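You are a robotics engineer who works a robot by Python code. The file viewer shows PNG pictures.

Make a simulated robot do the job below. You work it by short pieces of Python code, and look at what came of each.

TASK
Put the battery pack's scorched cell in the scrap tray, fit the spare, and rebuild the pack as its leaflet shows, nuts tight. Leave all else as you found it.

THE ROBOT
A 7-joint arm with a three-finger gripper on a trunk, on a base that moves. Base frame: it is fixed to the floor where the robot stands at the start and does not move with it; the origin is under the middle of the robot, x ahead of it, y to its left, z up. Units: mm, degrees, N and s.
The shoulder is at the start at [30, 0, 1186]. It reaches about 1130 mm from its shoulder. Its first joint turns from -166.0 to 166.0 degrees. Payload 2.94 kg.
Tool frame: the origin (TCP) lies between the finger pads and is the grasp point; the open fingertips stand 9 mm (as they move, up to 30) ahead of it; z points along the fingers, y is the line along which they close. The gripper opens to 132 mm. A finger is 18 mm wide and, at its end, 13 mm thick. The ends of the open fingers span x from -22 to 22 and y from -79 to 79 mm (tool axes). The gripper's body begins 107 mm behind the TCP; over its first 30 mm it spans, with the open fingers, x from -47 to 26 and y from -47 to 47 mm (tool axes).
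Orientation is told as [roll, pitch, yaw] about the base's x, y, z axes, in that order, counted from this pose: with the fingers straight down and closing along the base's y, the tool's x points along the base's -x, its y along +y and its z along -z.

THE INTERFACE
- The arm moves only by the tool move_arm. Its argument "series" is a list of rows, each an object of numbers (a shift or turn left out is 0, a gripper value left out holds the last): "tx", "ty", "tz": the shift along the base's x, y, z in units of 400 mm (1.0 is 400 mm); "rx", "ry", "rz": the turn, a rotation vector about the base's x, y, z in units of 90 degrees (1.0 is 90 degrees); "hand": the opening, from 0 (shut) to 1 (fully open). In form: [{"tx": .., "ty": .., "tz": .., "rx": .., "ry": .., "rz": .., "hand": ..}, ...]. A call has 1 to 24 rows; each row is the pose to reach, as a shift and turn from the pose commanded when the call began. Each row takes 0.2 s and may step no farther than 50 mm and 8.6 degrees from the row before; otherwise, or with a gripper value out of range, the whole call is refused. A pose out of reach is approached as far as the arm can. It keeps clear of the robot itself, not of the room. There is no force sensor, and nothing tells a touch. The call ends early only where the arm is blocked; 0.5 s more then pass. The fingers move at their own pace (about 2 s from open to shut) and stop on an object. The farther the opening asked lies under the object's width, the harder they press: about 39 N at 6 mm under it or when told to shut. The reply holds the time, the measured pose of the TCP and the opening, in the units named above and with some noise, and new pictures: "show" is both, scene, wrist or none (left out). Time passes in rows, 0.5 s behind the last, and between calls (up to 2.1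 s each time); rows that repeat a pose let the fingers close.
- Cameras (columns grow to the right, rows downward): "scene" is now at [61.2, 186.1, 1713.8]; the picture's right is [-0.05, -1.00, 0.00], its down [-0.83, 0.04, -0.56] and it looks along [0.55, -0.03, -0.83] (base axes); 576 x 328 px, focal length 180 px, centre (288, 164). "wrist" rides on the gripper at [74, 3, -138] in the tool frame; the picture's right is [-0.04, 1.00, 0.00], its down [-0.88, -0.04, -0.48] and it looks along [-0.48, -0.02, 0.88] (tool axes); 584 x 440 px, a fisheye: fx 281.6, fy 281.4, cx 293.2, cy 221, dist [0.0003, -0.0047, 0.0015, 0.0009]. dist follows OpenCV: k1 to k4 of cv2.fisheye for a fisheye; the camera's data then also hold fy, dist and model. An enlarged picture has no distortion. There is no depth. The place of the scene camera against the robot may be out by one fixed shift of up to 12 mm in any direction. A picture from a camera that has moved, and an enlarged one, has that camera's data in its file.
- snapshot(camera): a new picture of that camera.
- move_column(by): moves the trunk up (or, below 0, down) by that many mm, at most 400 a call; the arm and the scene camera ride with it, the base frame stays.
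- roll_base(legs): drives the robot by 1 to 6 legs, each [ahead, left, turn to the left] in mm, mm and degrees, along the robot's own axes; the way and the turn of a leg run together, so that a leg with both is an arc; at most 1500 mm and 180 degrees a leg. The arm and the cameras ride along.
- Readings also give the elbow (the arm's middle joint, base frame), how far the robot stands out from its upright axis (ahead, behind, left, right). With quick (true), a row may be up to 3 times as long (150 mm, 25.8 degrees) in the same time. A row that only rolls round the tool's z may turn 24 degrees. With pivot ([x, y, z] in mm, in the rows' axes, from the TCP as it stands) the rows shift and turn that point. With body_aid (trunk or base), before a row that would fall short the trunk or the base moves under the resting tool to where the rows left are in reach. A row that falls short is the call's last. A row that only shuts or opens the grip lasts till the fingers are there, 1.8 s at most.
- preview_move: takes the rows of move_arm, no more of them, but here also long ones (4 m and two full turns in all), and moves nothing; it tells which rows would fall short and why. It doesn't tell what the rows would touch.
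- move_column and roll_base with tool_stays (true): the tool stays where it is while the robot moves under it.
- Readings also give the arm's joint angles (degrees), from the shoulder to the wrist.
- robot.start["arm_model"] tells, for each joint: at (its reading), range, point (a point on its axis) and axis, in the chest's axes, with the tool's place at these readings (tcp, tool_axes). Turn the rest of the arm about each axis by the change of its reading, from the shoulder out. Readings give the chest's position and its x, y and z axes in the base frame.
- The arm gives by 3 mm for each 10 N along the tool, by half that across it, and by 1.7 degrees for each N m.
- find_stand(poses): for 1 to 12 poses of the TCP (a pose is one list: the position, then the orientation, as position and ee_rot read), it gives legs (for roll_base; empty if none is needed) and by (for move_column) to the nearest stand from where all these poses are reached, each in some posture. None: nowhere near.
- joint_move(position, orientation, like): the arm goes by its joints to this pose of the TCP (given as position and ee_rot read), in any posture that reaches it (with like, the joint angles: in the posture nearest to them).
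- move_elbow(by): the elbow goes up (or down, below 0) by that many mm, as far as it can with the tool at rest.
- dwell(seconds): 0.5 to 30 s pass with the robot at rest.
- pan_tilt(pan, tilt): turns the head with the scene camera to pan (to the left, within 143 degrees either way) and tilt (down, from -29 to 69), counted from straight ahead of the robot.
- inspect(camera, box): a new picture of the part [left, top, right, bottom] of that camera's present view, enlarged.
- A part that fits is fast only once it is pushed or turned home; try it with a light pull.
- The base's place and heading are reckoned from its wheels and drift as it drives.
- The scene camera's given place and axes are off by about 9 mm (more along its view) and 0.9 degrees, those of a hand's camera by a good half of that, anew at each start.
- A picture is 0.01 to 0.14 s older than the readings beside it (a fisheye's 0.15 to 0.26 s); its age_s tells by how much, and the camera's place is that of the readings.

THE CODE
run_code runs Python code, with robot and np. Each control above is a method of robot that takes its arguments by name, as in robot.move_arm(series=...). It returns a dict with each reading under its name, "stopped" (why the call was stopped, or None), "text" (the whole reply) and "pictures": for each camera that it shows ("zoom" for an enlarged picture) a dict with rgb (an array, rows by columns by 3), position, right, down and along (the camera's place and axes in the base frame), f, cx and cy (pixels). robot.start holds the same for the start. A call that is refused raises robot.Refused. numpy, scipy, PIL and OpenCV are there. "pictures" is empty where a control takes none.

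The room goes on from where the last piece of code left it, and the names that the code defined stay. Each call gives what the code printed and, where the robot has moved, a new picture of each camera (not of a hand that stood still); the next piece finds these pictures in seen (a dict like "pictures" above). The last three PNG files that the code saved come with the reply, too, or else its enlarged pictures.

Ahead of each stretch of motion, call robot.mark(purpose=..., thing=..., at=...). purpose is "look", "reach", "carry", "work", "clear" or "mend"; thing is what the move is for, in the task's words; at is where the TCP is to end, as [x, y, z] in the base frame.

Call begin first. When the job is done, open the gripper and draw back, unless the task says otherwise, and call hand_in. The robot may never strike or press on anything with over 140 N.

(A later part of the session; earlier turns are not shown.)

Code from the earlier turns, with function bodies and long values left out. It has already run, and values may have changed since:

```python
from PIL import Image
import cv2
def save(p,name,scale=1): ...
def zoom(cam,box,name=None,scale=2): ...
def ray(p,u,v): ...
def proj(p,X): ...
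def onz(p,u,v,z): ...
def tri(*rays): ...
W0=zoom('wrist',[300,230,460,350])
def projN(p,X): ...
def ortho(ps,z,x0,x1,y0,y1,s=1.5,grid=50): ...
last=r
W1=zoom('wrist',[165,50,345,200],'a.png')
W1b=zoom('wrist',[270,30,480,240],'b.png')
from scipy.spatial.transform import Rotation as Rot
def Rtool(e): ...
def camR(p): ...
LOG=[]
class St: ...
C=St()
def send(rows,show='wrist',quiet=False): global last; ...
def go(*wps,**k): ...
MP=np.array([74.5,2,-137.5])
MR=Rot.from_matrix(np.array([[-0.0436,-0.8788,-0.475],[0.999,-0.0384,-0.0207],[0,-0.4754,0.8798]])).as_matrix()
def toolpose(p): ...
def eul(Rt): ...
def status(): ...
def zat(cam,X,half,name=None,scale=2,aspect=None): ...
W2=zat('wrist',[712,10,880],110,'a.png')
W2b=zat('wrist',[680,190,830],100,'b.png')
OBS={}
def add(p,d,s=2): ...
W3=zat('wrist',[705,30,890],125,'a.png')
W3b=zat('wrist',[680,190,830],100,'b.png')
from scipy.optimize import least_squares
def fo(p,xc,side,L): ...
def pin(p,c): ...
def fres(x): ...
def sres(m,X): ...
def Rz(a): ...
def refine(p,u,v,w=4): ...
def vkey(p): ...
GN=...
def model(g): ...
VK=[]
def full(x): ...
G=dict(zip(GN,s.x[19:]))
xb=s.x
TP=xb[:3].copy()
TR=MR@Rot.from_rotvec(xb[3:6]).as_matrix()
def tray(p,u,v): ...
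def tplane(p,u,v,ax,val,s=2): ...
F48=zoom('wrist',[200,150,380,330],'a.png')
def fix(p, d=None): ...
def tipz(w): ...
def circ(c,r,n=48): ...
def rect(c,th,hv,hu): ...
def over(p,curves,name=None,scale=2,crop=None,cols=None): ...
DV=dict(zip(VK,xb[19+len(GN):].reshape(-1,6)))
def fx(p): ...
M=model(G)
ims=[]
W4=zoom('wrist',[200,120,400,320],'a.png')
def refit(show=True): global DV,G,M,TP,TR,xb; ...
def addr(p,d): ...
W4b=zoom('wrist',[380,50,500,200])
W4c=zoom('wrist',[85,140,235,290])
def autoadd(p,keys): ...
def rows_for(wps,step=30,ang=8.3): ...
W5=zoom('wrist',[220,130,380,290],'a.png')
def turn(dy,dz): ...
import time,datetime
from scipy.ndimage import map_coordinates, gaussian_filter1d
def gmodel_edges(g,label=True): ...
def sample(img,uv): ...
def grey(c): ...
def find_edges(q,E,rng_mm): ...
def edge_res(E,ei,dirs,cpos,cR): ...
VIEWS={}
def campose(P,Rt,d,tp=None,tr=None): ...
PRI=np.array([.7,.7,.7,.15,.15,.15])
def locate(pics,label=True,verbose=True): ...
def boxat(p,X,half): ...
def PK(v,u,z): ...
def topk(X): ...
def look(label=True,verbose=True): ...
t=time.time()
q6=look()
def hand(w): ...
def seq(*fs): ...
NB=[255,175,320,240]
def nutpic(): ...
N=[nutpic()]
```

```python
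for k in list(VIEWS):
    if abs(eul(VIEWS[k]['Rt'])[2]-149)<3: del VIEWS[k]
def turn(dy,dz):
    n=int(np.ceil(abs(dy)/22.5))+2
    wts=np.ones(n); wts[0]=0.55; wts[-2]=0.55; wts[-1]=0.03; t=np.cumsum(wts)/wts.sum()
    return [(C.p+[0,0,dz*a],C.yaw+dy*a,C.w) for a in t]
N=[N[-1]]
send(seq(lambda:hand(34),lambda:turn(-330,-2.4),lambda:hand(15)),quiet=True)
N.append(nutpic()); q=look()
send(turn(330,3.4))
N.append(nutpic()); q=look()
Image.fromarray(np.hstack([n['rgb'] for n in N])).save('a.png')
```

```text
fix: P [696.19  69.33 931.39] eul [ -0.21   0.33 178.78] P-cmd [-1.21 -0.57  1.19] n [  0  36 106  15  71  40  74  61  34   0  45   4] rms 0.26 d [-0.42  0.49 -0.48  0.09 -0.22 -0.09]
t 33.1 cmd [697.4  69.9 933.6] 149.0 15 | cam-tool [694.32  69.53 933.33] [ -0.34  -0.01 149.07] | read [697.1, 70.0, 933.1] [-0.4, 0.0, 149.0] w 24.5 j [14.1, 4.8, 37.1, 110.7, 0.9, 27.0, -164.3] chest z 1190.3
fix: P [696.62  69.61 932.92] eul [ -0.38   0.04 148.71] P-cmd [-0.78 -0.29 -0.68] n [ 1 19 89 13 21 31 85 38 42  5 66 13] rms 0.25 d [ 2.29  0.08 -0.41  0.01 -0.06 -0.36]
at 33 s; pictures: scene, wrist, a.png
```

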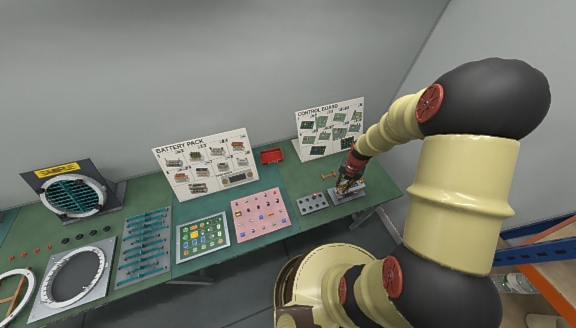

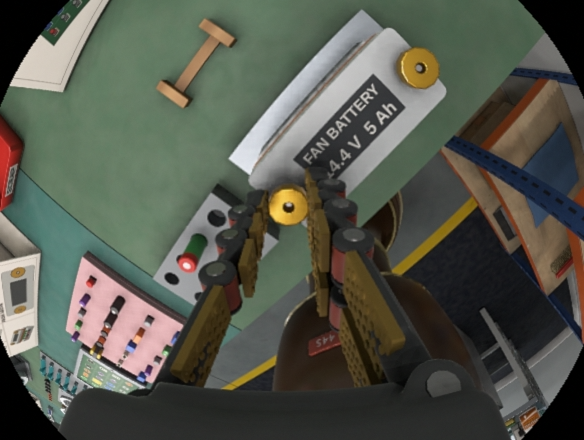

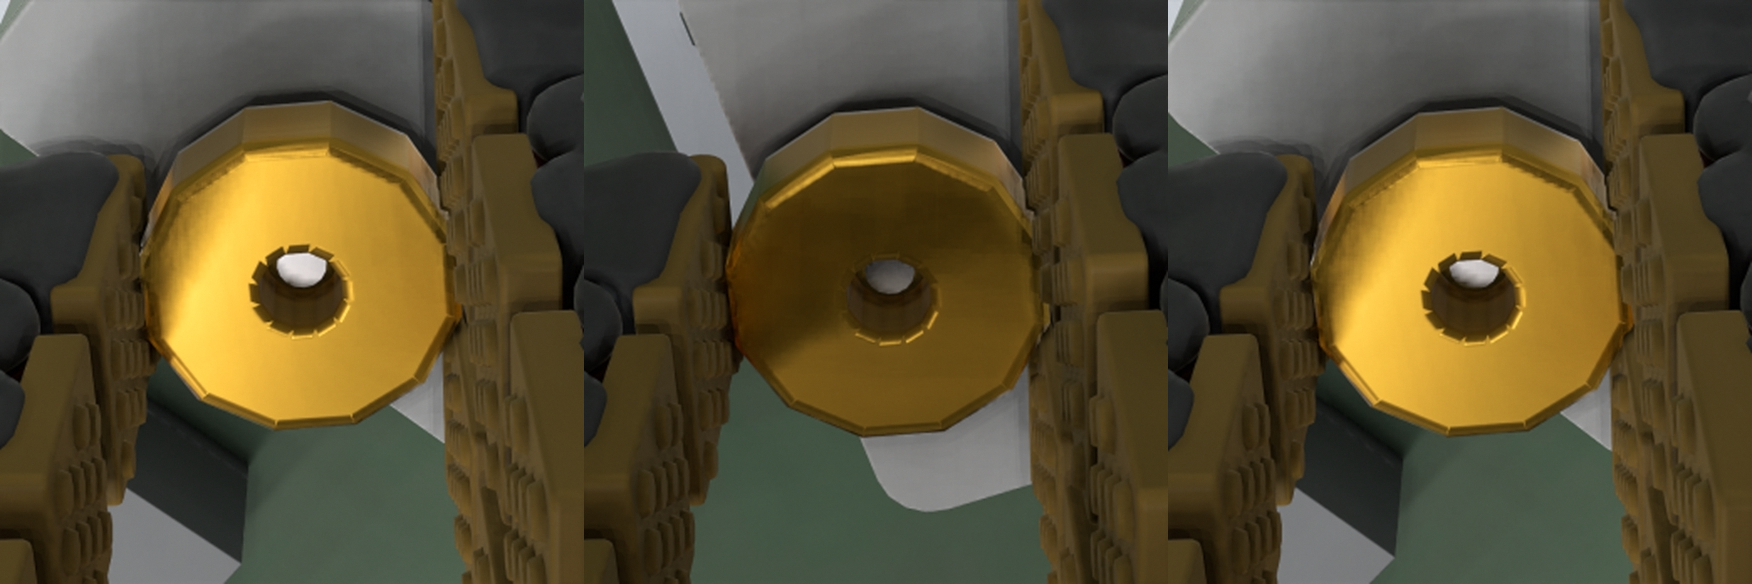

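```python
N=[N[-1]]
go((C.p+[0,0,3],None,None),(C.p+[0,0,3.01],None,None))
N.append(nutpic()); q=look()
Image.fromarray(np.hstack([n['rgb'] for n in N])).save('a.png')
```

```text
t 33.5 cmd [697.4   69.9  936.61] 149.0 15 | cam-tool [697.12  69.26 935.5 ] [ -0.51   0.09 148.95] | read [698.4, 69.6, 934.2] [-0.4, 0.1, 148.9] w 24.5 j [14.1, 4.6, 37.0, 110.9, 0.9, 27.0, -164.2] chest z 1190.5
fix: P [696.88  68.97 934.03] eul [ -0.57   0.17 148.93] P-cmd [-0.52 -0.93 -2.58] n [ 0 16 88 13 23 31 83 38 42  4 66] rms 0.32 d [-0.24 -0.29 -1.47  0.02 -0.1  -0.02]
at 34 s; pictures: scene, wrist, a.png
```

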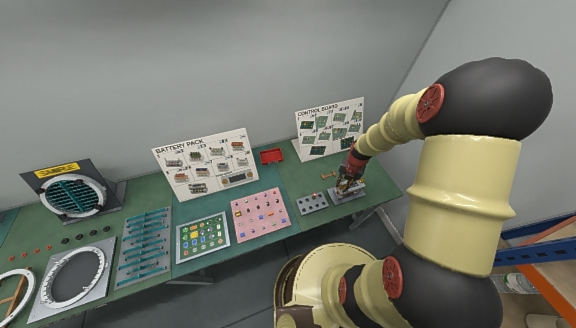

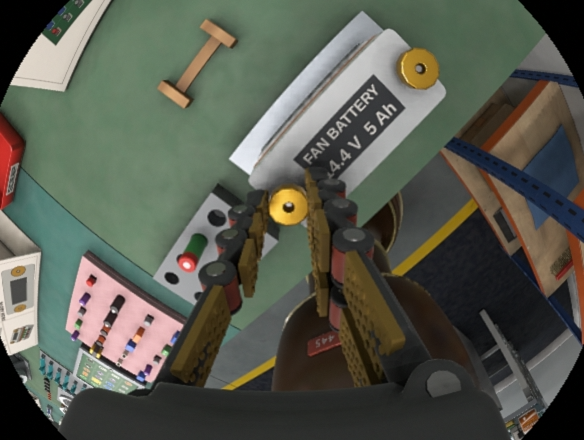

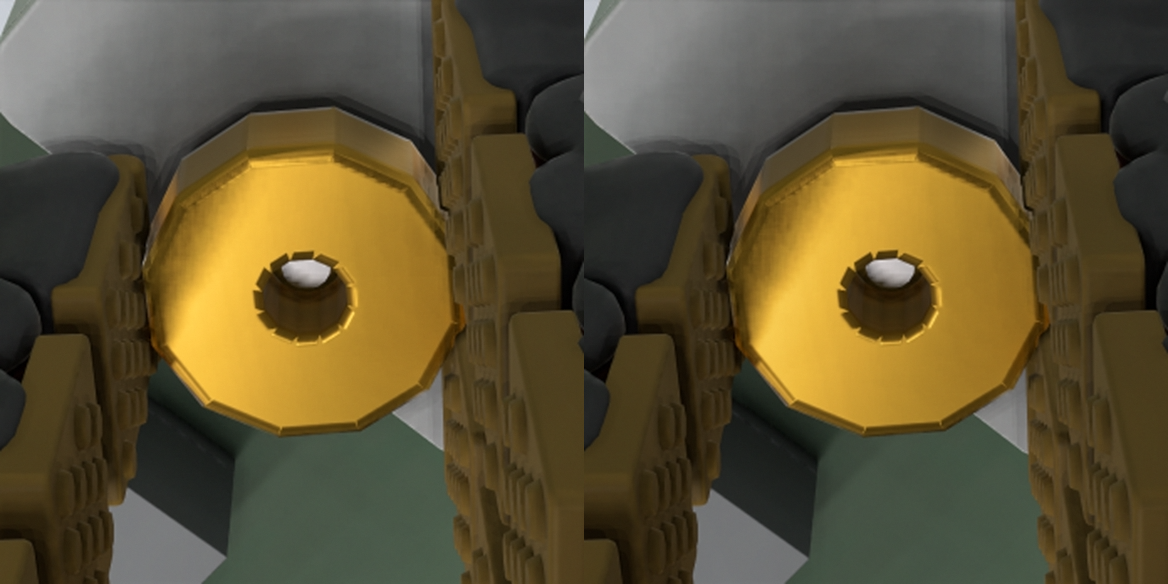

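```python
def stroke(zg,rise=4.0):
    N=[]
    send(seq(lambda:hand(34),lambda:turn(-330,zg-C.p[2]),lambda:hand(15)),quiet=True)
    N.append(nutpic())
    send(turn(330,rise))
    N.append(nutpic()); q=look()
    Image.fromarray(np.hstack([n['rgb'] for n in N])).save('a.png')
    return q
q=stroke(931.3)
```

```text
t 43.0 cmd [697.4  69.9 935.3] 149.0 15 | cam-tool [695.14  69.14 933.95] [  0.     0.04 149.  ] | read [697.6, 70.4, 934.5] [0.0, 0.1, 149.0] w 24.0 j [13.8, 3.8, 38.4, 110.0, 0.1, 27.5, -163.3] chest z 1188.8
fix: P [696.18  69.09 934.48] eul [ -0.33   0.2  148.81] P-cmd [-1.22 -0.81 -0.82] n [ 1 16 90 12 21 32 85 36 43  6 66 13] rms 0.5 d [ 1.04 -0.05  0.52  0.2  -0.32 -0.19]
at 43 s; pictures: scene, wrist, a.png
```

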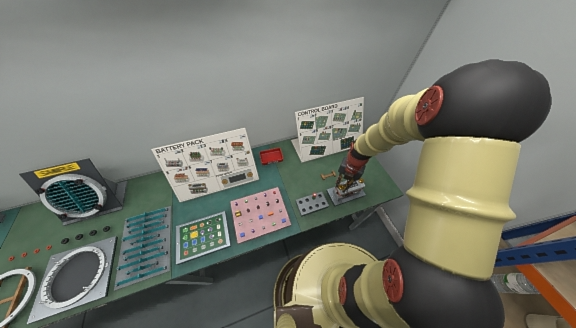

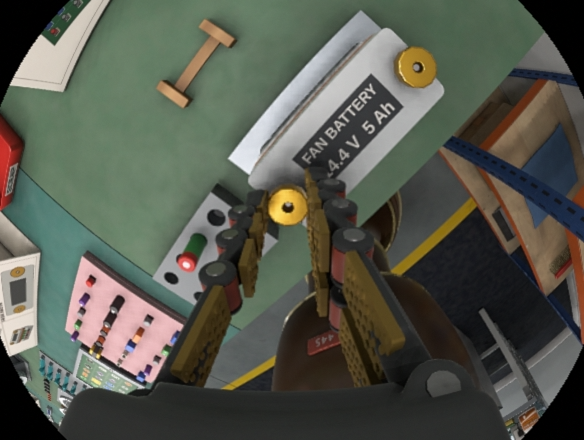

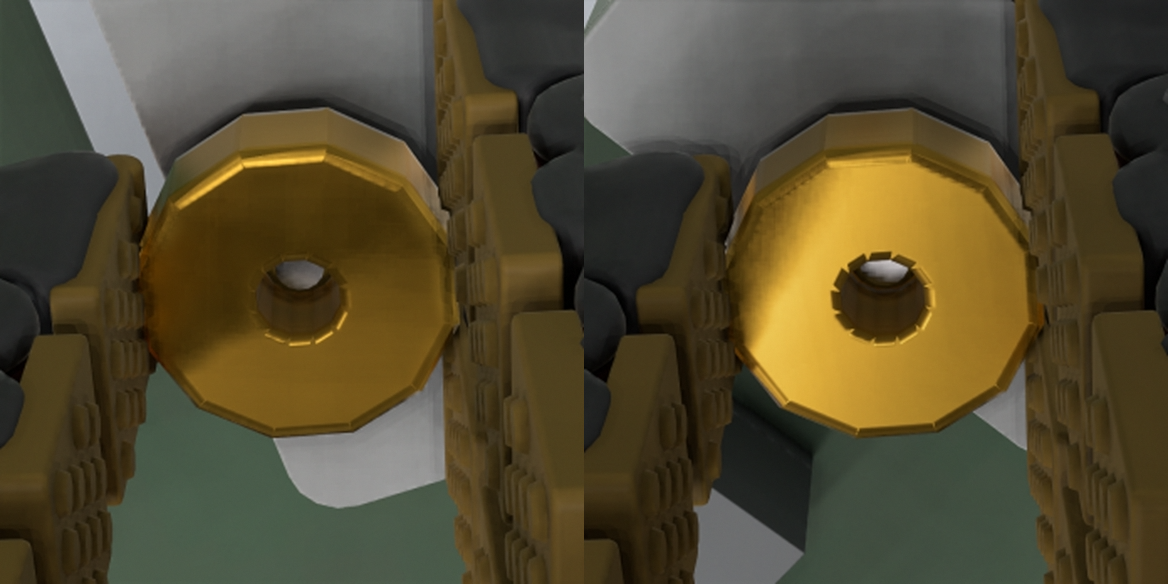

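```python
for k in list(VIEWS):
    if abs(eul(VIEWS[k]['Rt'])[2]-149)<3: del VIEWS[k]
def stroke(zg,rise=4.0):
    N=[]
    send(seq(lambda:hand(34),lambda:turn(-330,zg-C.p[2]),lambda:hand(15)),quiet=True)
    N.append(nutpic()); look(False)
    send(turn(330,rise))
    N.append(nutpic()); q=look(False)
    Image.fromarray(np.hstack([n['rgb'] for n in N])).save('a.png')
    return q
q=stroke(932.4,4.5)
```

```text
fix: P [696.04  69.76 933.85] eul [ -0.25  -0.04 178.91] P-cmd [-1.36 -0.14  1.45] n [  1  36 107  15  76  40  75  64] rms 0.23 d [ 0.85  0.78 -0.17  0.11 -0.2  -0.  ]
t 52.5 cmd [697.4  69.9 936.9] 149.0 15 | cam-tool [695.47  70.14 937.26] [  0.21  -0.21 148.88] | read [696.5, 70.0, 938.0] [0.3, -0.1, 148.9] w 24.4 j [13.8, 3.9, 38.5, 109.7, -0.2, 27.9, -162.9] chest z 1191.6
fix: P [696.07  69.52 938.14] eul [  0.06   0.04 148.71] P-cmd [-1.33 -0.38  1.24] n [ 1 15 90 13 22 32 85 40] rms 0.23 d [ 0.6  -0.62  0.87 -0.   -0.29 -0.17]
at 53 s; pictures: scene, wrist, a.png
```

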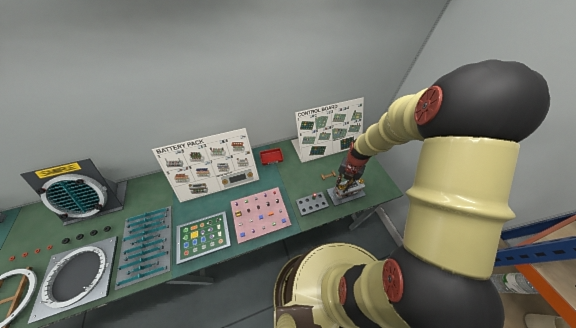

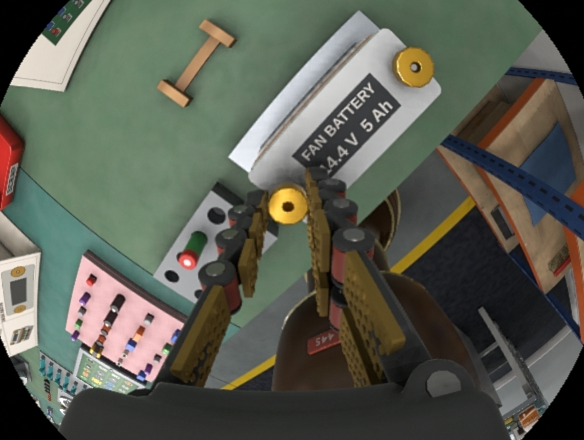

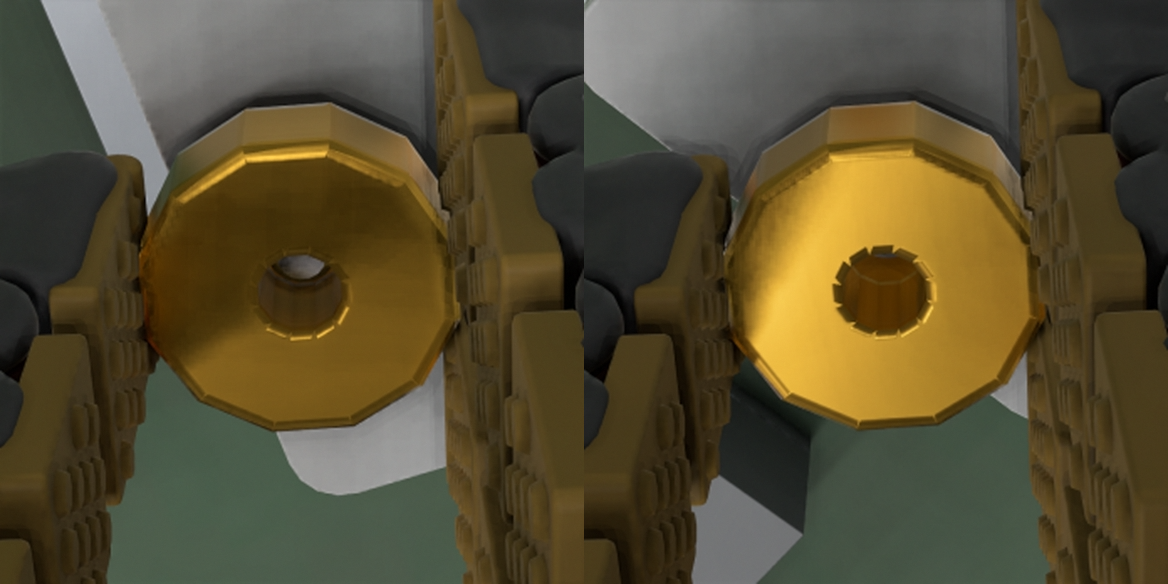

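```python
def zon(p,u,v,X):
    # height where the pixel's ray passes the vertical through X
    o,d=ray(p,u,v); t=((np.array(X[:2])-o[:2])@d[:2])/(d[:2]@d[:2]); Y=o+t*d; return Y[2],np.linalg.norm(Y[:2]-X[:2])
print(zon(fx(W4c),504,91,M['rbr']),zon(fx(W3b),897/2,498/2,M['rbr']),zon(fx(W4),78/2,168/2,M['rbr']),zon(fx(W0),78/2,366/2,M['pfr']),zon(fx(W1b),305/2,399/2,M['rfr']))
def orthoP(ps,z,v0,v1,u0,u1,s=2,grid=50):
    vs=np.arange(v1,v0,-1/s); us=np.arange(u1,u0,-1/s)
    Vv,Uu=np.meshgrid(vs,us,indexing='ij'); X=np.stack([Vv,Uu,np.full(Vv.shape,z)],-1)@Rz(G['th']).T+[G['cx'],G['cy'],0]
    out=np.zeros(Vv.shape+(3,),np.uint8)
    for p in ps:
        uv=projN(p,X).astype(np.float32); h,w=p['rgb'].shape[:2]
        m=(uv[...,0]>1)&(uv[...,0]<w-2)&(uv[...,1]>1)&(uv[...,1]<h-2)&(((X-p['position'])@p['along'])>0)
        im=cv2.remap(np.ascontiguousarray(p['rgb']),uv[...,0]-.5,uv[...,1]-.5,cv2.INTER_CUBIC); out[m]=im[m]
    if grid:
        ov=out.copy()
        for x in np.arange(np.ceil(v0/grid)*grid,v1,grid):
            r=int(round((v1-x)*s)); cv2.line(ov,(0,r),(out.shape[1],r),(255,255,0),1); cv2.putText(out,str(int(x)),(2,r-2),0,0.45,(255,255,255),1)
        for y in np.arange(np.ceil(u0/grid)*grid,u1,grid):
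            c=int(round((u1-y)*s)); cv2.line(ov,(c,0),(c,out.shape[0]),(255,255,0),1); cv2.putText(out,str(int(y)),(c+2,12),0,0.45,(255,255,255),1)
        out=cv2.addWeighted(out,.65,ov,.35,0)
    return out
Image.fromarray(orthoP([fx(LOG[0][1]),fx(LOG[1][1]),fx(W3),fx(W2),fx(W1b),fx(W1)],805,-150,330,-330,560,1.5)).save('a.png')
```

```text
(np.float64(802.3019428639909), np.float64(0.09312916879096603)) (np.float64(801.723201700432), np.float64(0.19769184696740782)) (np.float64(801.9161705140725), np.float64(0.11739893693884475)) (np.float64(802.1987943289419), np.float64(0.04885191995309805)) (np.float64(802.1738589343452), np.float64(0.279021583314828))
at 53 s; pictures: a.png
```

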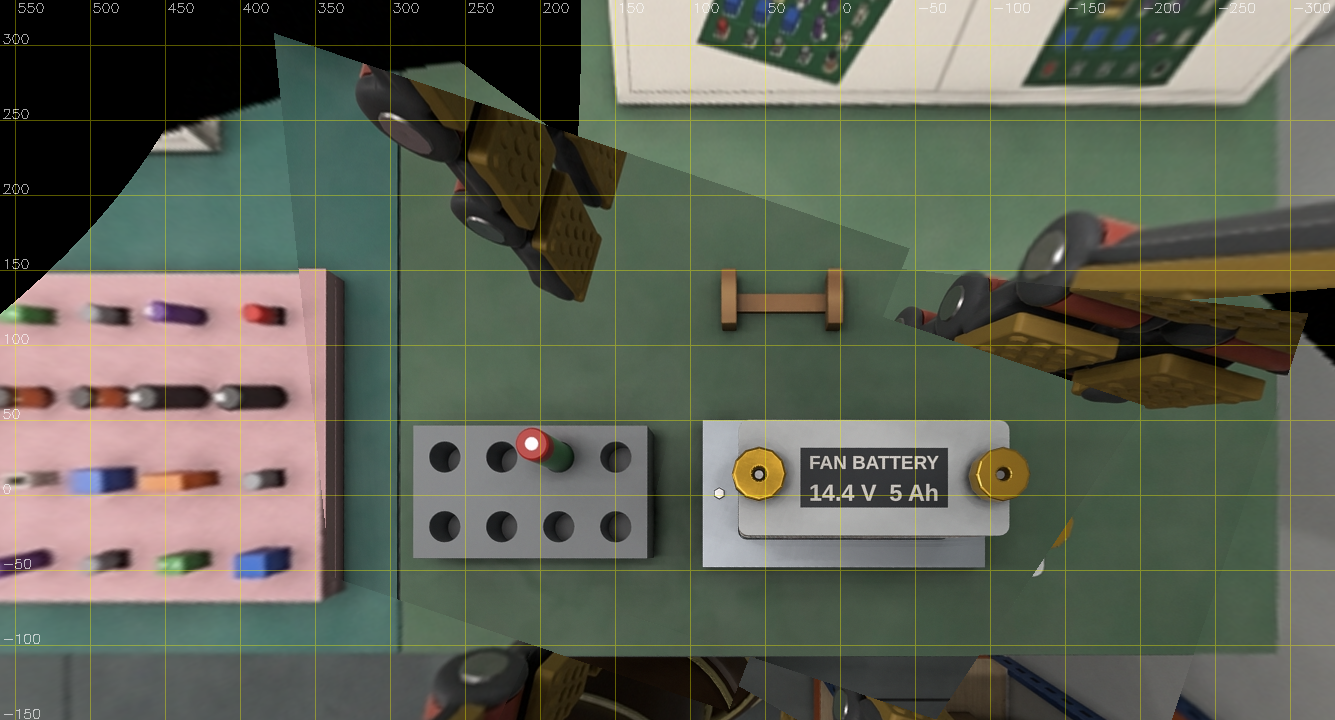

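```python
BZ=802.0
OFF=np.array([-1.2,-0.4,1.2])   # true pose minus commanded pose
def flow(wps,step=45,ang=8.4):
    rows=rows_for(wps,step,ang)
    A=np.array([np.r_[C.p,C.yaw]]+[np.r_[p,y] for p,y,w in rows]+[np.r_[rows[-1][0],rows[-1][1]]]*2)
    B=0.2*A[:-2]+0.6*A[1:-1]+0.2*A[2:]
    ws=[w for _,_,w in rows]+[rows[-1][2]]
    return [(b[:3],float(b[3]),w) for b,w in zip(B,ws)]
def fly(*wps,**k): return send(flow(wps,**k))
def cmd(v,u,z): return PK(v,u,z)-OFF
NUT1=(95,150)
robot.mark(purpose='carry',thing='left nut of the battery pack',at=list(PK(*NUT1,BZ+33)))
fly((C.p+[0,0,22],None,None,11),(cmd(60,105,950),120,None),(cmd(*NUT1,880),90,None),(cmd(*NUT1,BZ+42),89,None,20))
q=look(False)
a=zoom('wrist',[220,130,380,290],'a.png'); zat('scene',q['P']-[0,0,30],25,'b.png')
```

```text
t 56.1 cmd [764.15 184.23 842.8 ] 89.0 15 | cam-tool [763.   185.19 842.35] [-0.    0.19 88.93] | read [764.0, 185.0, 842.9] [0.0, 0.1, 89.0] w 24.4 j [-1.5, 18.6, 41.2, 98.0, -0.1, 22.0, -87.8] chest z 1193.0
fix: P [762.37 182.65 845.32] eul [-0.1   0.05 88.93] P-cmd [-1.78 -1.59  2.52] n [14 46 12  0 88 38 66 66] rms 0.32 d [-0.62 -2.54  2.97  0.14 -0.1   0.  ]
at 56 s; pictures: scene, wrist, a.png, b.png
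```

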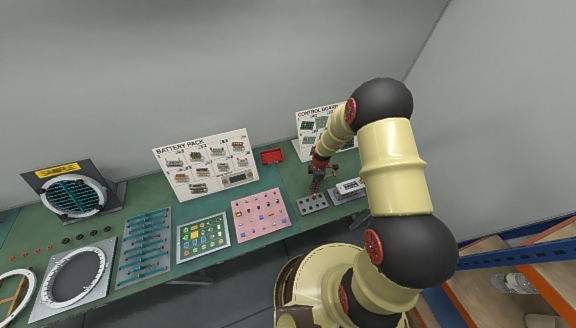

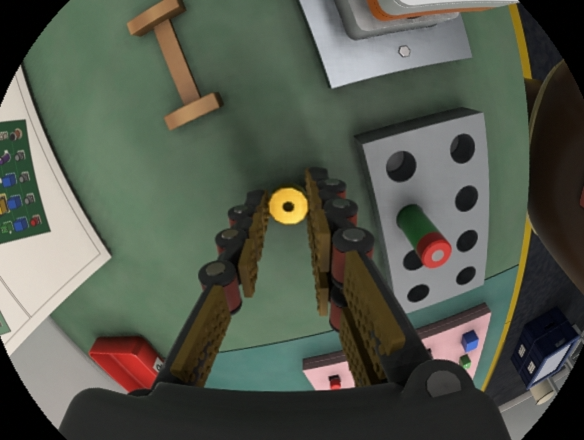

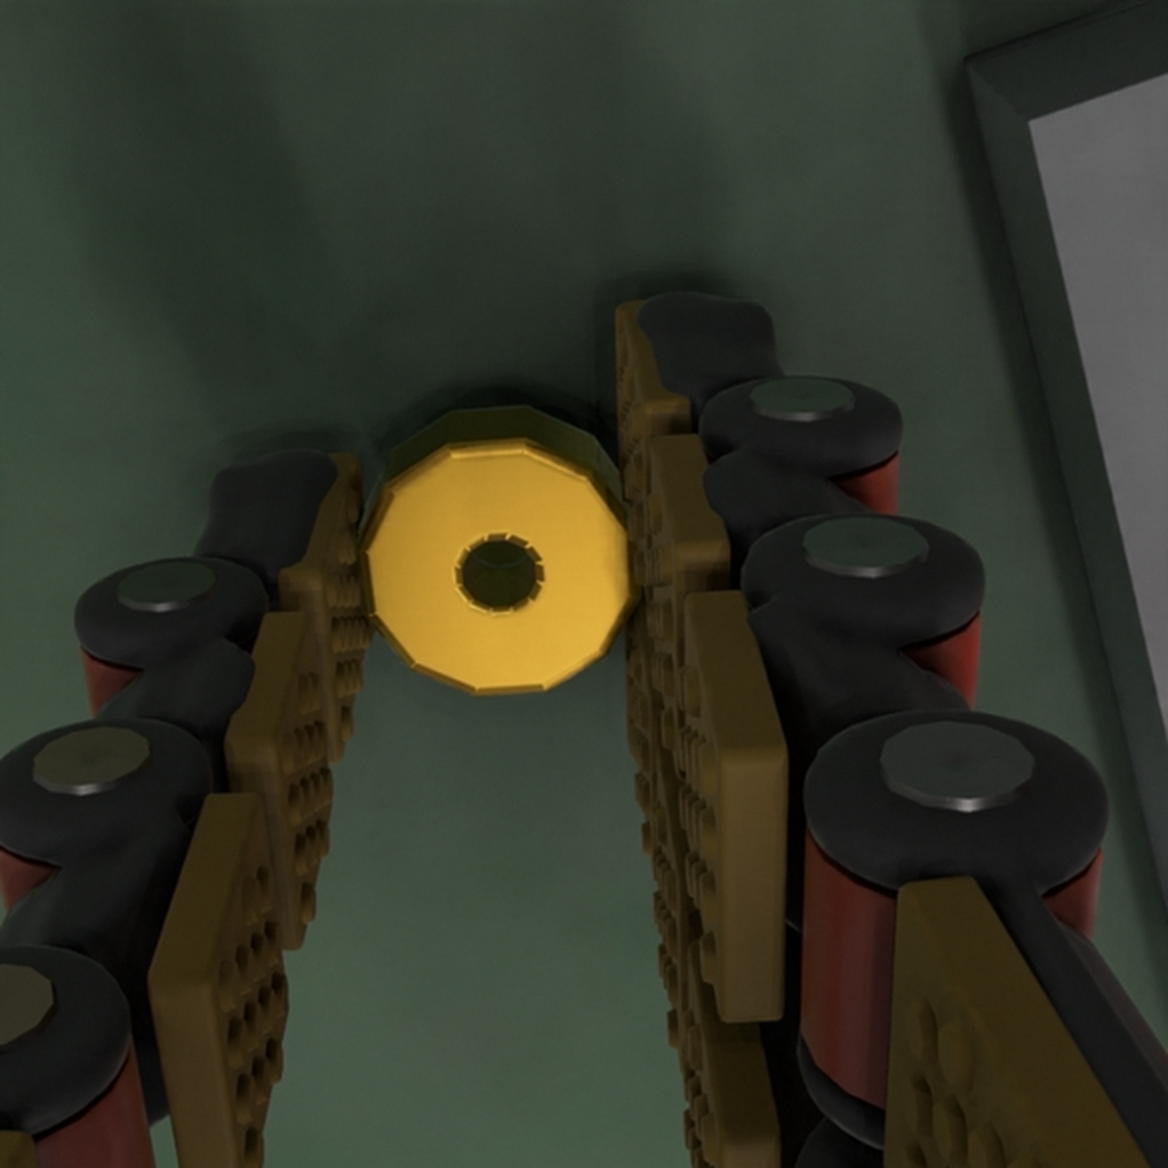

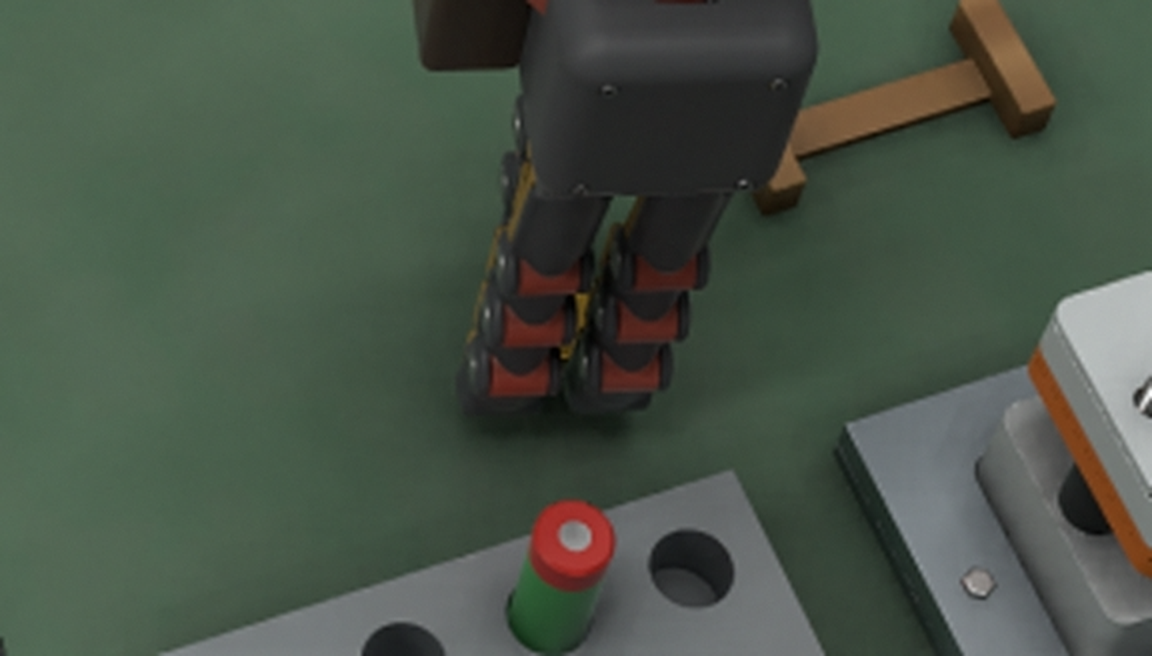

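```python
VIEWS[vkey(W1)]['cmd']=(np.array([733.5,60.3,1025.2]),-0.3);VIEWS[vkey(W2)]['cmd']=(np.array([712.,62,1000]),-90);VIEWS[vkey(W3)]['cmd']=(np.array([695.,66,965]),-178);VIEWS[vkey(W4)]['cmd']=(np.array([697.,70.6,930]),-182)
del VIEWS[vkey(W5)]
for k in list(VIEWS):
    if VIEWS[k]['label'] and k not in [vkey(w) for w in (W1,W2,W3,W4)]: del VIEWS[k]
FREE=set(VIEWS)
RD={vkey(p):r for r,p,_,_ in LOG}
print(len(VIEWS), np.mean([(Rtool(r['ee_rot']).T@(p['position']-np.array(r['position']))) for r,p,_,_ in LOG],0), np.std([(Rtool(r['ee_rot']).T@(p['position']-np.array(r['position']))) for r,p,_,_ in LOG],0))
print(np.degrees(Rot.from_matrix([MR.T@Rtool(r['ee_rot']).T@camR(p) for r,p,_,_ in LOG]).as_rotvec()).mean(0))
def globalfit(show=True):
    global xb,G,TP,TR,M,OFF,MPc
    keys=list(VIEWS)+[k for k in VK if k not in VIEWS]; n=19+len(GN)
    dM=np.mean([(Rtool(r['ee_rot']).T@(p['position']-np.array(r['position']))) for r,p,_,_ in LOG],0)-MP   # true nominal mount minus mine
    def res(x):
        f=x[:19]; g=dict(zip(GN,x[19:n])); off=x[n:n+3]; dv=dict(zip(keys,x[n+3:].reshape(-1,6))); Mm=model(g)
        tp=f[:3]; tr=MR@Rot.from_rotvec(f[3:6]).as_matrix(); out=[]
        for k in OBS:
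            for p,u,v in OBS[k]:
                cp,cR=campose(*toolpose(p),dv[vkey(p)],tp,tr); out.append((pin(p,cR.T@(Mm[k]-cp))-[u,v])/0.6)
        E=gmodel_edges(g)
        for k in keys:
            d=dv[k]
            if k not in VIEWS: out.append(d/([5,5,.8,.15,.15,.4] if k==vkey(W0) else PRI)); continue
            V=VIEWS[k]; cnt=np.bincount(V['ei'])[V['ei']]
            out.append(edge_res(E,V['ei'],V['dirs'],*campose(V['P'],V['Rt'],d,tp,tr))/0.3*np.minimum(1,np.sqrt(10/cnt)))
            out.append((d+np.r_[V['Rt']@dM,0,0,0])/np.array([.9,.9,.9,.15,.15,.15]))
            if k in RD: out.append((V['P']+d[:3]-RD[k]['position'])/0.9)
            if k in FREE: out.append((V['P']+d[:3]-V['cmd'][0]-off)/0.6)
        out.append([g['lx']/.7,g['ly']/.7,g['nx']/.5,g['ny']/.5]); out.append(fres(f))
        return np.concatenate(out)
    s=least_squares(res,np.r_[xb[:n],OFF,np.concatenate([DV.get(k,np.zeros(6)) for k in keys])],loss='soft_l1',f_scale=2,x_scale='jac')
    sd=np.sqrt(np.diag(np.linalg.inv(s.jac.T@s.jac)))
    xb=s.x[:n]; G=dict(zip(GN,xb[19:])); OFF=s.x[n:n+3]; DV.update(zip(keys,s.x[n+3:].reshape(-1,6))); M=model(G)
    TP=xb[:3].copy(); TR=MR@Rot.from_rotvec(xb[3:6]).as_matrix()
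    if show:
        print(TP,np.degrees(xb[3:6]),sd[:3],xb[6:19],'OFF',OFF); print({k:(float(round(v,2)),float(round(e,2))) for (k,v),e in zip(G.items(),sd[19:])})
        for k in VIEWS: V=VIEWS[k]; print(V['cmd'],V['P']+DV[k][:3]-V['cmd'][0],DV[k])
globalfit()
BZ=np.mean([zon(fx(W4c),504,91,M['rbr'])[0],zon(fx(W3b),897/2,498/2,M['rbr'])[0],zon(fx(W4),78/2,168/2,M['rbr'])[0]]); print(BZ,M['nutL'],M['nutR'])
for p in (W2,W3):
    print([tplane(p,*uv,0,x) for uv,x in ({id(W2):[((833,413),21.5),((252,536),8.5)],id(W3):[((452,697),21.5),((178,783),8.5)]}[id(p)])])
```

```text
7 [  73.58    2.87 -137.73] [0.62 0.88 0.69]
[-0.01  0.01 -0.03]
[  73.36    6.85 -133.23] [ 0.19 -0.12  0.27] [0.26 0.22 0.75] [  9.   -16.6  -22.51 -41.98 -48.49 -68.18   8.6    8.46   8.38   0.97
   1.85   2.38  13.02] OFF [-0.55 -0.1   0.5 ]
{'cx': (711.36, 0.32), 'cy': (13.62, 0.33), 'th': (15.5, 0.09), 'pL': (92.36, 0.25), 'pW': (48.11, 0.13), 'pz': (812.87, 0.95), 'lL': (37.08, 0.1), 'lW': (15.0, 0.04), 'lz': (892.91, 0.84), 's': (58.33, 0.18), 'nz': (906.73, 0.85), 'lx': (0.06, 0.06), 'ly': (-0.02, 0.07), 'nx': (-0.03, 0.11), 'ny': (-0.04, 0.11), 'rx': (657.63, 0.4), 'ry': (207.45, 0.47), 'rth': (15.49, 0.09), 'rL': (74.34, 0.21), 'rW': (42.14, 0.12), 'rz': (822.91, 0.94), 'bu': (81.59, 0.29), 'bz': (813.06, 1.69), 'sx': (683.73, 0.39), 'sy': (196.2, 0.49), 'sz': (865.51, 1.11)}
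(array([ 733.5,   60.3, 1025.2]), -0.3) [-0.14 -0.1  -0.1 ] [-0.53 -0.07  0.11 -0.07  0.1  -0.08]
(array([ 712.,   62., 1000.]), -90) [-0.85 -0.49  0.82] [-0.63  1.54 -0.8   0.07  0.23 -0.09]
(array([695.,  66., 965.]), -178) [ 0.24 -0.48  0.55] [ 1.    0.56  0.   -0.05  0.2   0.14]
(array([697. ,  70.6, 930. ]), -182) [-0.92 -0.08  0.42] [ 0.64  0.88 -0.17  0.12  0.05  0.  ]
(array([697.4,  69.9, 932.4]), np.float64(-181.00000000000006)) [-0.44  0.61  0.91] [ 1.77  1.53 -0.7   0.03  0.05 -0.01]
(array([697.4,  69.9, 936.9]), np.float64(149.0)) [-0.54 -0.07  0.82] [ 1.39 -0.31  0.46 -0.09 -0.03 -0.17]
(array([764.15, 184.23, 842.8 ]), 89.0) [-1.14 -0.01  0.04] [ 0.02 -0.96  0.49  0.12  0.16  0.03]
798.0556940260749 [695.76  69.79 906.73] [726.93 -42.63 906.73]
[array([21.5 , 37.94, 27.94]), array([  8.5 , -37.82,  27.94])]
[array([21.5 , 24.19, 30.17]), array([  8.5 , -24.1 ,  29.32])]
at 56 s; pictures: none, as the robot has not moved
```

```python
go((np.r_[C.p[:2],833.2],None,None,6),(np.r_[C.p[:2],833.15],None,None))
q=look(False); n1=nutpic(); NUT1POSE=(C.p.copy(),C.yaw)
robot.mark(purpose='clear',thing='left nut of the battery pack',at=list(C.p+[0,0,40]))
send(hand(38),quiet=True)
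n2=nutpic()
Image.fromarray(np.hstack([n1['rgb'],n2['rgb']])).save('a.png')
```

```text
t 56.8 cmd [764.15 184.23 833.15] 89.0 15 | cam-tool [763.13 186.07 833.96] [-0.01  0.03 88.92] | read [764.2, 184.7, 834.8] [0.0, 0.1, 89.0] w 24.0 j [-1.5, 19.6, 41.6, 97.5, -0.1, 21.2, -87.8] chest z 1193.1
fix: P [764.21 183.85 834.97] eul [ 0.19  0.07 88.98] P-cmd [ 0.06 -0.38  1.82] n [14 47 11  0 87 38 64 66] rms 0.1 d [ 1.08 -2.22  1.01 -0.03  0.2   0.06]
at 58 s; pictures: scene, wrist, a.png
```

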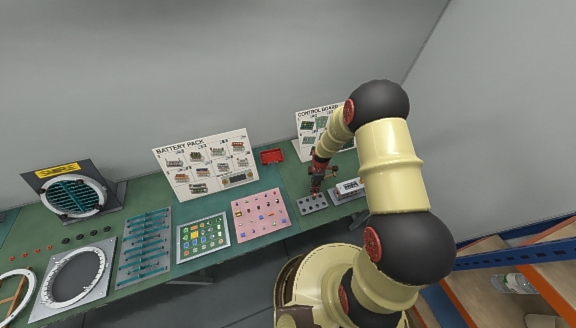

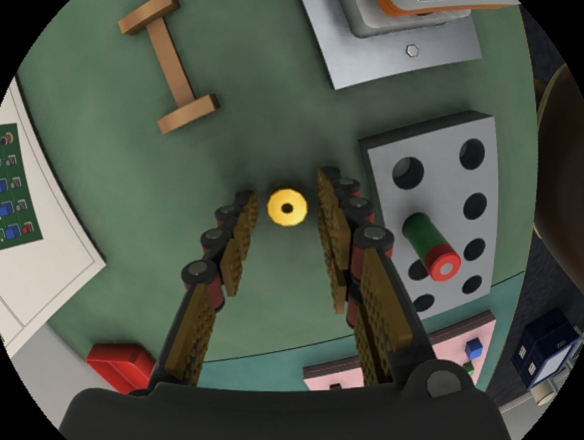

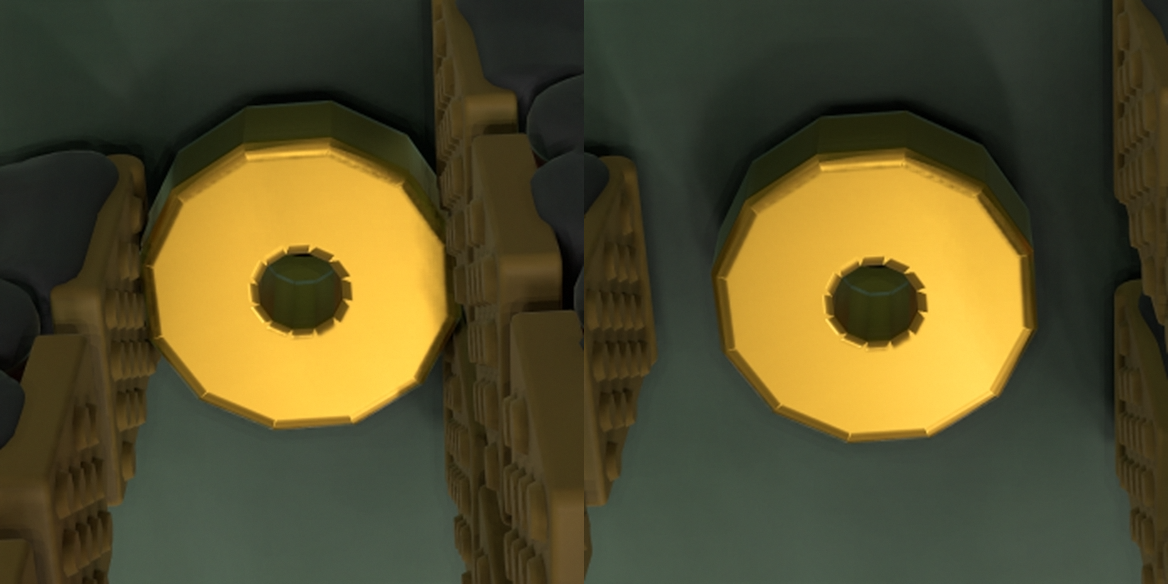

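```python
def nutfit(q,c,z,r0=12.4):
    # fit centre, flat radius and flat direction of a 12-gon top face from the silhouette side
    img=q['rgb'].astype(np.float32); c=np.array(c[:2],float)
    gold=(img[...,0]-img[...,2])/(img.sum(-1)+20)
    for it in range(2):
        away=np.arctan2(*(c-q['position'][:2])[::-1]); A=away+np.radians(np.arange(-75,76,2.)); rs=np.arange(r0-3,r0+3,0.05)
        X=np.stack([c[0]+np.cos(A)[:,None]*rs,c[1]+np.sin(A)[:,None]*rs,np.full((len(A),len(rs)),z-0.6)],-1); uv=projN(q,X)
        pr=map_coordinates(gold,[uv[...,1]-.5,uv[...,0]-.5],order=1); g=gaussian_filter1d(pr,3,axis=1,order=1); j=g.argmin(1); Pt=X[np.arange(len(A)),j,:2]
        best=None
        for a0 in range(0,30,5):
            def f(x):
                d=Pt-x[:2]; an=np.radians(x[3]+30*np.arange(12)); return np.r_[(d@np.array([np.cos(an),np.sin(an)])).max(1)-x[2],(x[2]-r0)*1.0]
            s=least_squares(f,np.r_[c,r0,a0],loss='cauchy',f_scale=0.1)
            if best is None or s.cost<best.cost: best=s
        c=best.x[:2]
    return c,round(best.x[2],2),round(best.x[3]%30,1),round(float(np.median(np.abs(best.fun))),3)
for p in (W4b,W3,W2,W1): print(nutfit(fx(p),M['nutR'],G['nz']))
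for p in (W4,F48,W2,W1): print('L',nutfit(fx(p),M['nutL'],G['nz']))
```

```text
(array([726.95, -42.55]), np.float64(12.45), np.float64(1.5), 0.029)
(array([726.96, -42.5 ]), np.float64(12.43), np.float64(2.0), 0.059)
(array([726.94, -42.54]), np.float64(12.45), np.float64(4.0), 0.091)
(array([726.92, -42.46]), np.float64(12.5), np.float64(2.8), 0.05)
L (array([695.84,  69.86]), np.float64(12.48), np.float64(1.5), 0.078)
L (array([695.87,  69.82]), np.float64(12.45), np.float64(0.9), 0.043)
L (array([695.84,  69.7 ]), np.float64(12.32), np.float64(0.8), 0.038)
L (array([695.9 ,  69.77]), np.float64(12.3), np.float64(0.5), 0.032)
at 58 s; pictures: none, as the robot has not moved
```

```python
SL=np.array([695.85,69.8]); SR=np.array([726.95,-42.53])
robot.mark(purpose='reach',thing='right nut of the battery pack',at=[727,-42.5,927])
t=np.r_[SR,0]-OFF*[1,1,0]
fly((C.p+[0,0,35],80,None),(cmd(70,90,950),0,None),(t+[0,0,958],-178,None),(t+[0,0,927],-178,None,14))
FREE.add(vkey(last['pictures']['wrist'])); RD={vkey(p):r for r,p,_,_ in LOG}
q=look(False); a=zoom('wrist',[220,130,380,290],'a.png'); print(nutfit(fx(a),SR,G['nz']))
```

```text
t 67.1 cmd [727.5  -42.43 927.  ] -178.0 38 | cam-tool [726.92 -44.48 928.27] [  -0.31    0.11 -178.06] | read [727.0, -42.3, 929.0] [-0.4, 0.0, -178.1] w 37.9 j [25.8, 11.8, 36.9, 99.7, 0.6, 31.5, 151.4] chest z 1193.2
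fix: P [726.9  -43.5  927.64] eul [  -0.24   -0.02 -178.08] P-cmd [-0.61 -1.06  0.64] n [  9  27 137  30 136  41 101  28] rms 0.17 d [-0.03  0.98 -0.63 -0.07  0.13 -0.02]
(array([727.42, -42.62]), np.float64(12.45), np.float64(1.5), 0.032)
at 67 s; pictures: scene, wrist, a.png
```

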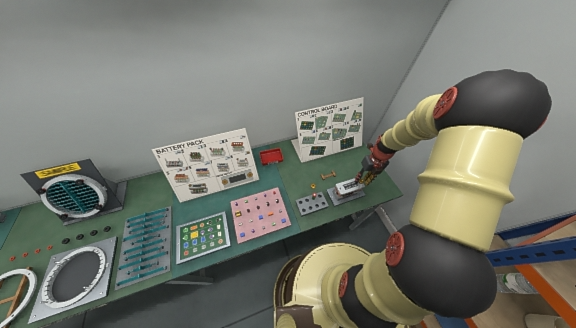

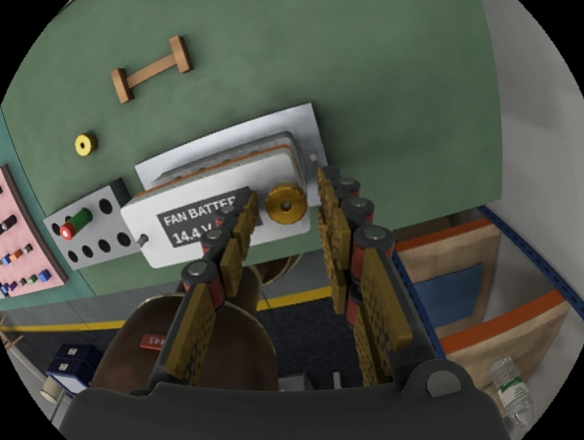

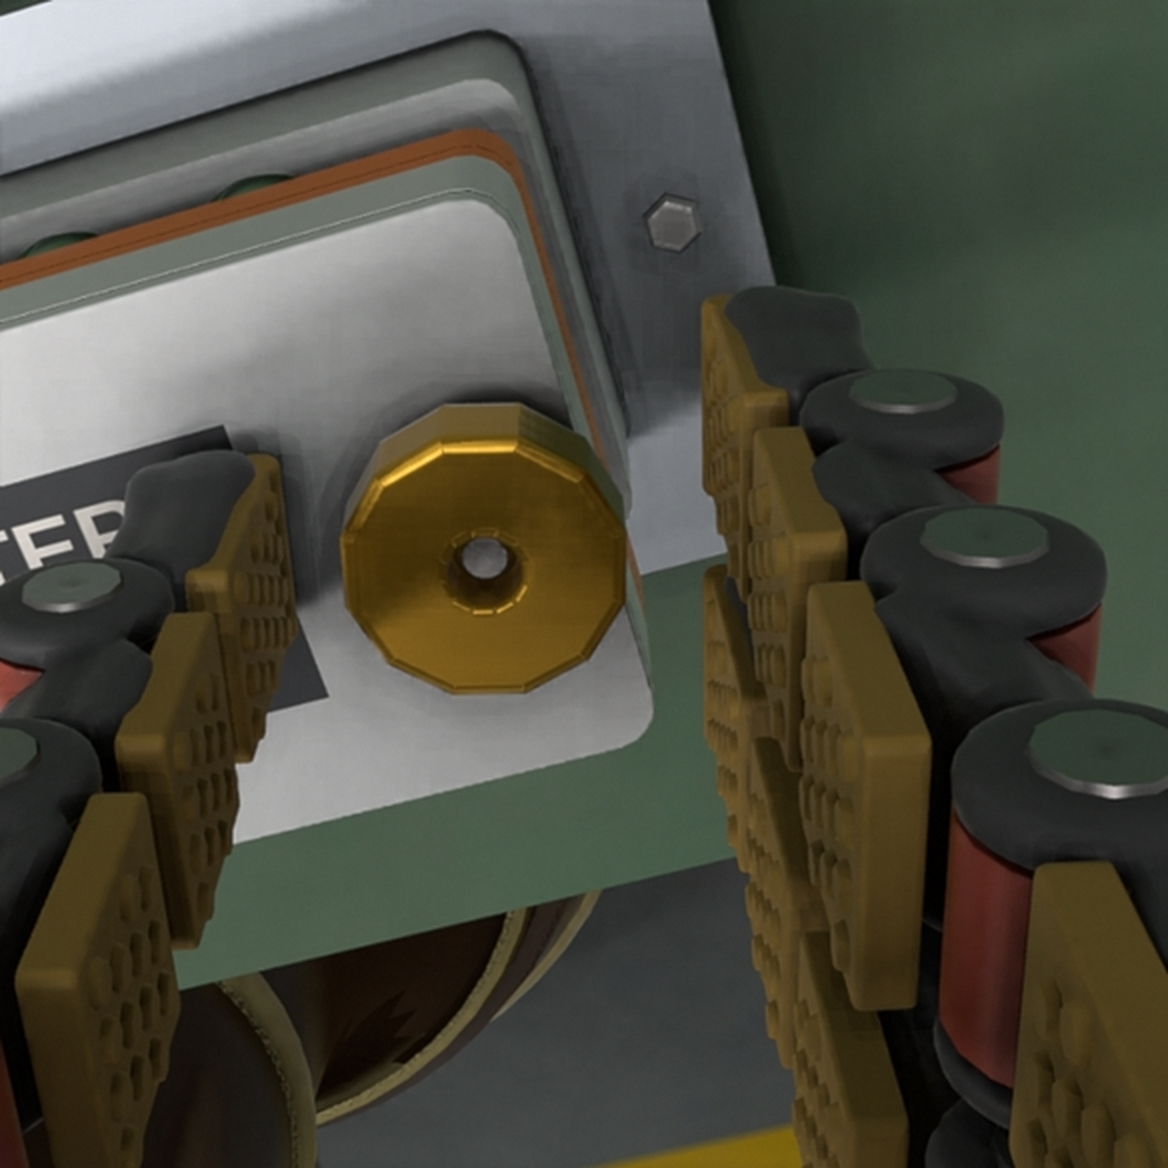

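```python
robot.mark(purpose='work',thing='right nut of the battery pack',at=[727,-42.5,932])
send(seq(lambda:[(C.p+[0.3,0.8,-0.3],C.yaw,C.w)],lambda:hand(15)),quiet=True)
n1=nutpic()
send(turn(318,1.1)); n2=nutpic(); q=look(False)
Image.fromarray(np.hstack([n1['rgb'],n2['rgb']])).save('a.png')
```

```text
t 72.6 cmd [727.8  -41.63 927.8 ] 140.0 15 | cam-tool [726.98 -42.4  929.4 ] [ -0.36   0.09 139.84] | read [729.2, -42.1, 929.7] [-0.3, 0.0, 139.7] w 24.2 j [25.8, 11.5, 37.1, 99.6, 0.7, 31.5, -166.6] chest z 1193.2
fix: P [727.88 -43.58 928.81] eul [ -0.25   0.03 138.8 ] P-cmd [ 0.08 -1.94  1.01] n [ 11  20 130  47  36  23 146  15] rms 0.13 d [ 0.91 -1.17 -0.58 -0.04  0.12 -1.05]
at 73 s; pictures: scene, wrist, a.png
```

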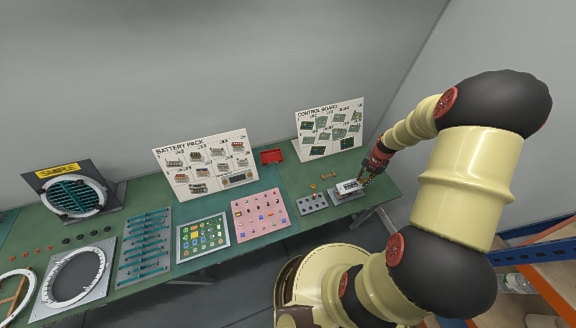

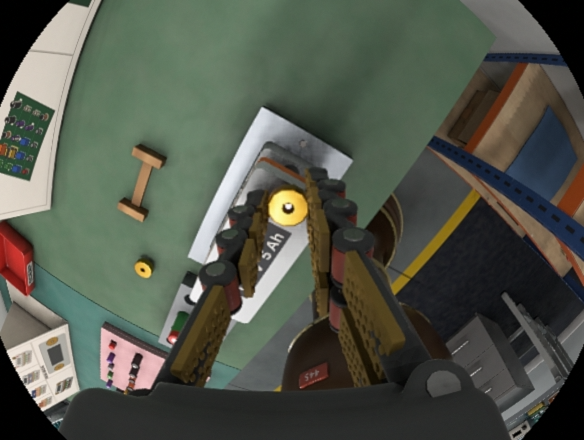

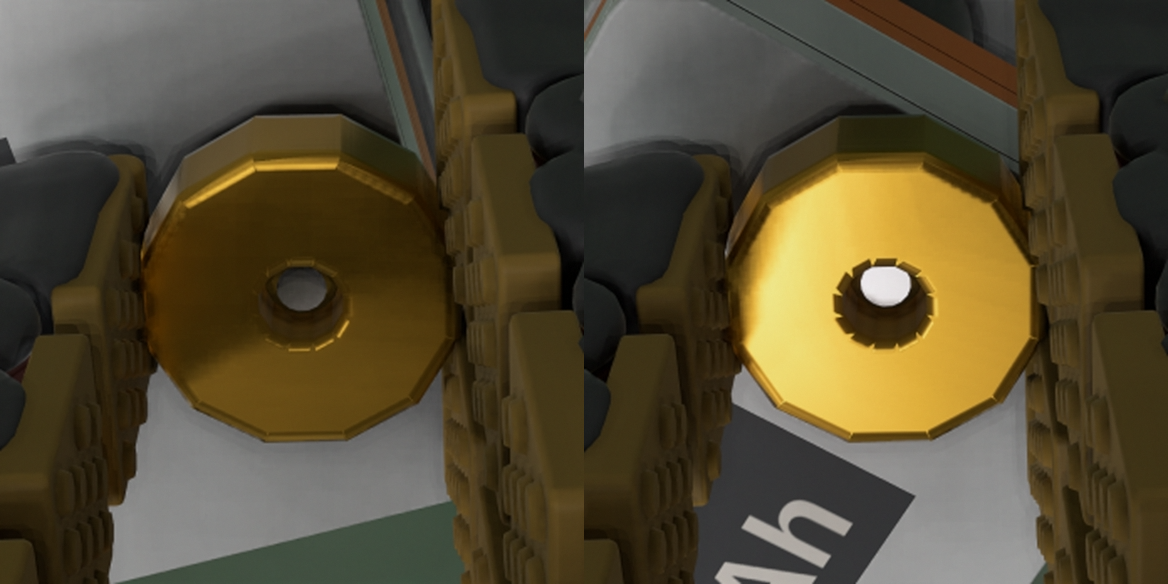

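```python
N=[]
for i in range(4):
    send(seq(lambda:hand(34),lambda:turn(-330,0),lambda:hand(15)),quiet=True)
    if i==3: N.append(nutpic()); qa=look(False)
    send(turn(330,1.15 if i<3 else 4.5),quiet=i<3)
    if i in(1,3): N.append(nutpic())
q=look(False)
Image.fromarray(np.hstack([n['rgb'] for n in N])).save('a.png')
```

```text
fix: P [727.32 -42.87 931.79] eul [ -0.21  -0.22 169.83] P-cmd [-0.49 -1.24  0.54] n [  0  30 155  42 140  49 106  28] rms 0.16 d [ 1.67  0.3   0.45 -0.05 -0.03  0.06]
t 109.6 cmd [727.8  -41.63 935.75] 140.0 15 | cam-tool [726.66 -42.74 936.12] [  0.02  -0.09 140.07] | read [727.9, -42.4, 936.6] [0.1, -0.2, 140.1] w 24.2 j [25.6, 10.7, 37.1, 99.3, 0.0, 32.8, -166.1] chest z 1193.2
fix: P [727.52 -43.63 935.96] eul [  0.05  -0.27 139.86] P-cmd [-0.28 -1.99  0.21] n [ 12  20 131  47   4  31 146  15] rms 0.14 d [ 0.86 -0.89 -0.16  0.09  0.16 -0.21]
at 110 s; pictures: scene, wrist, a.png
```

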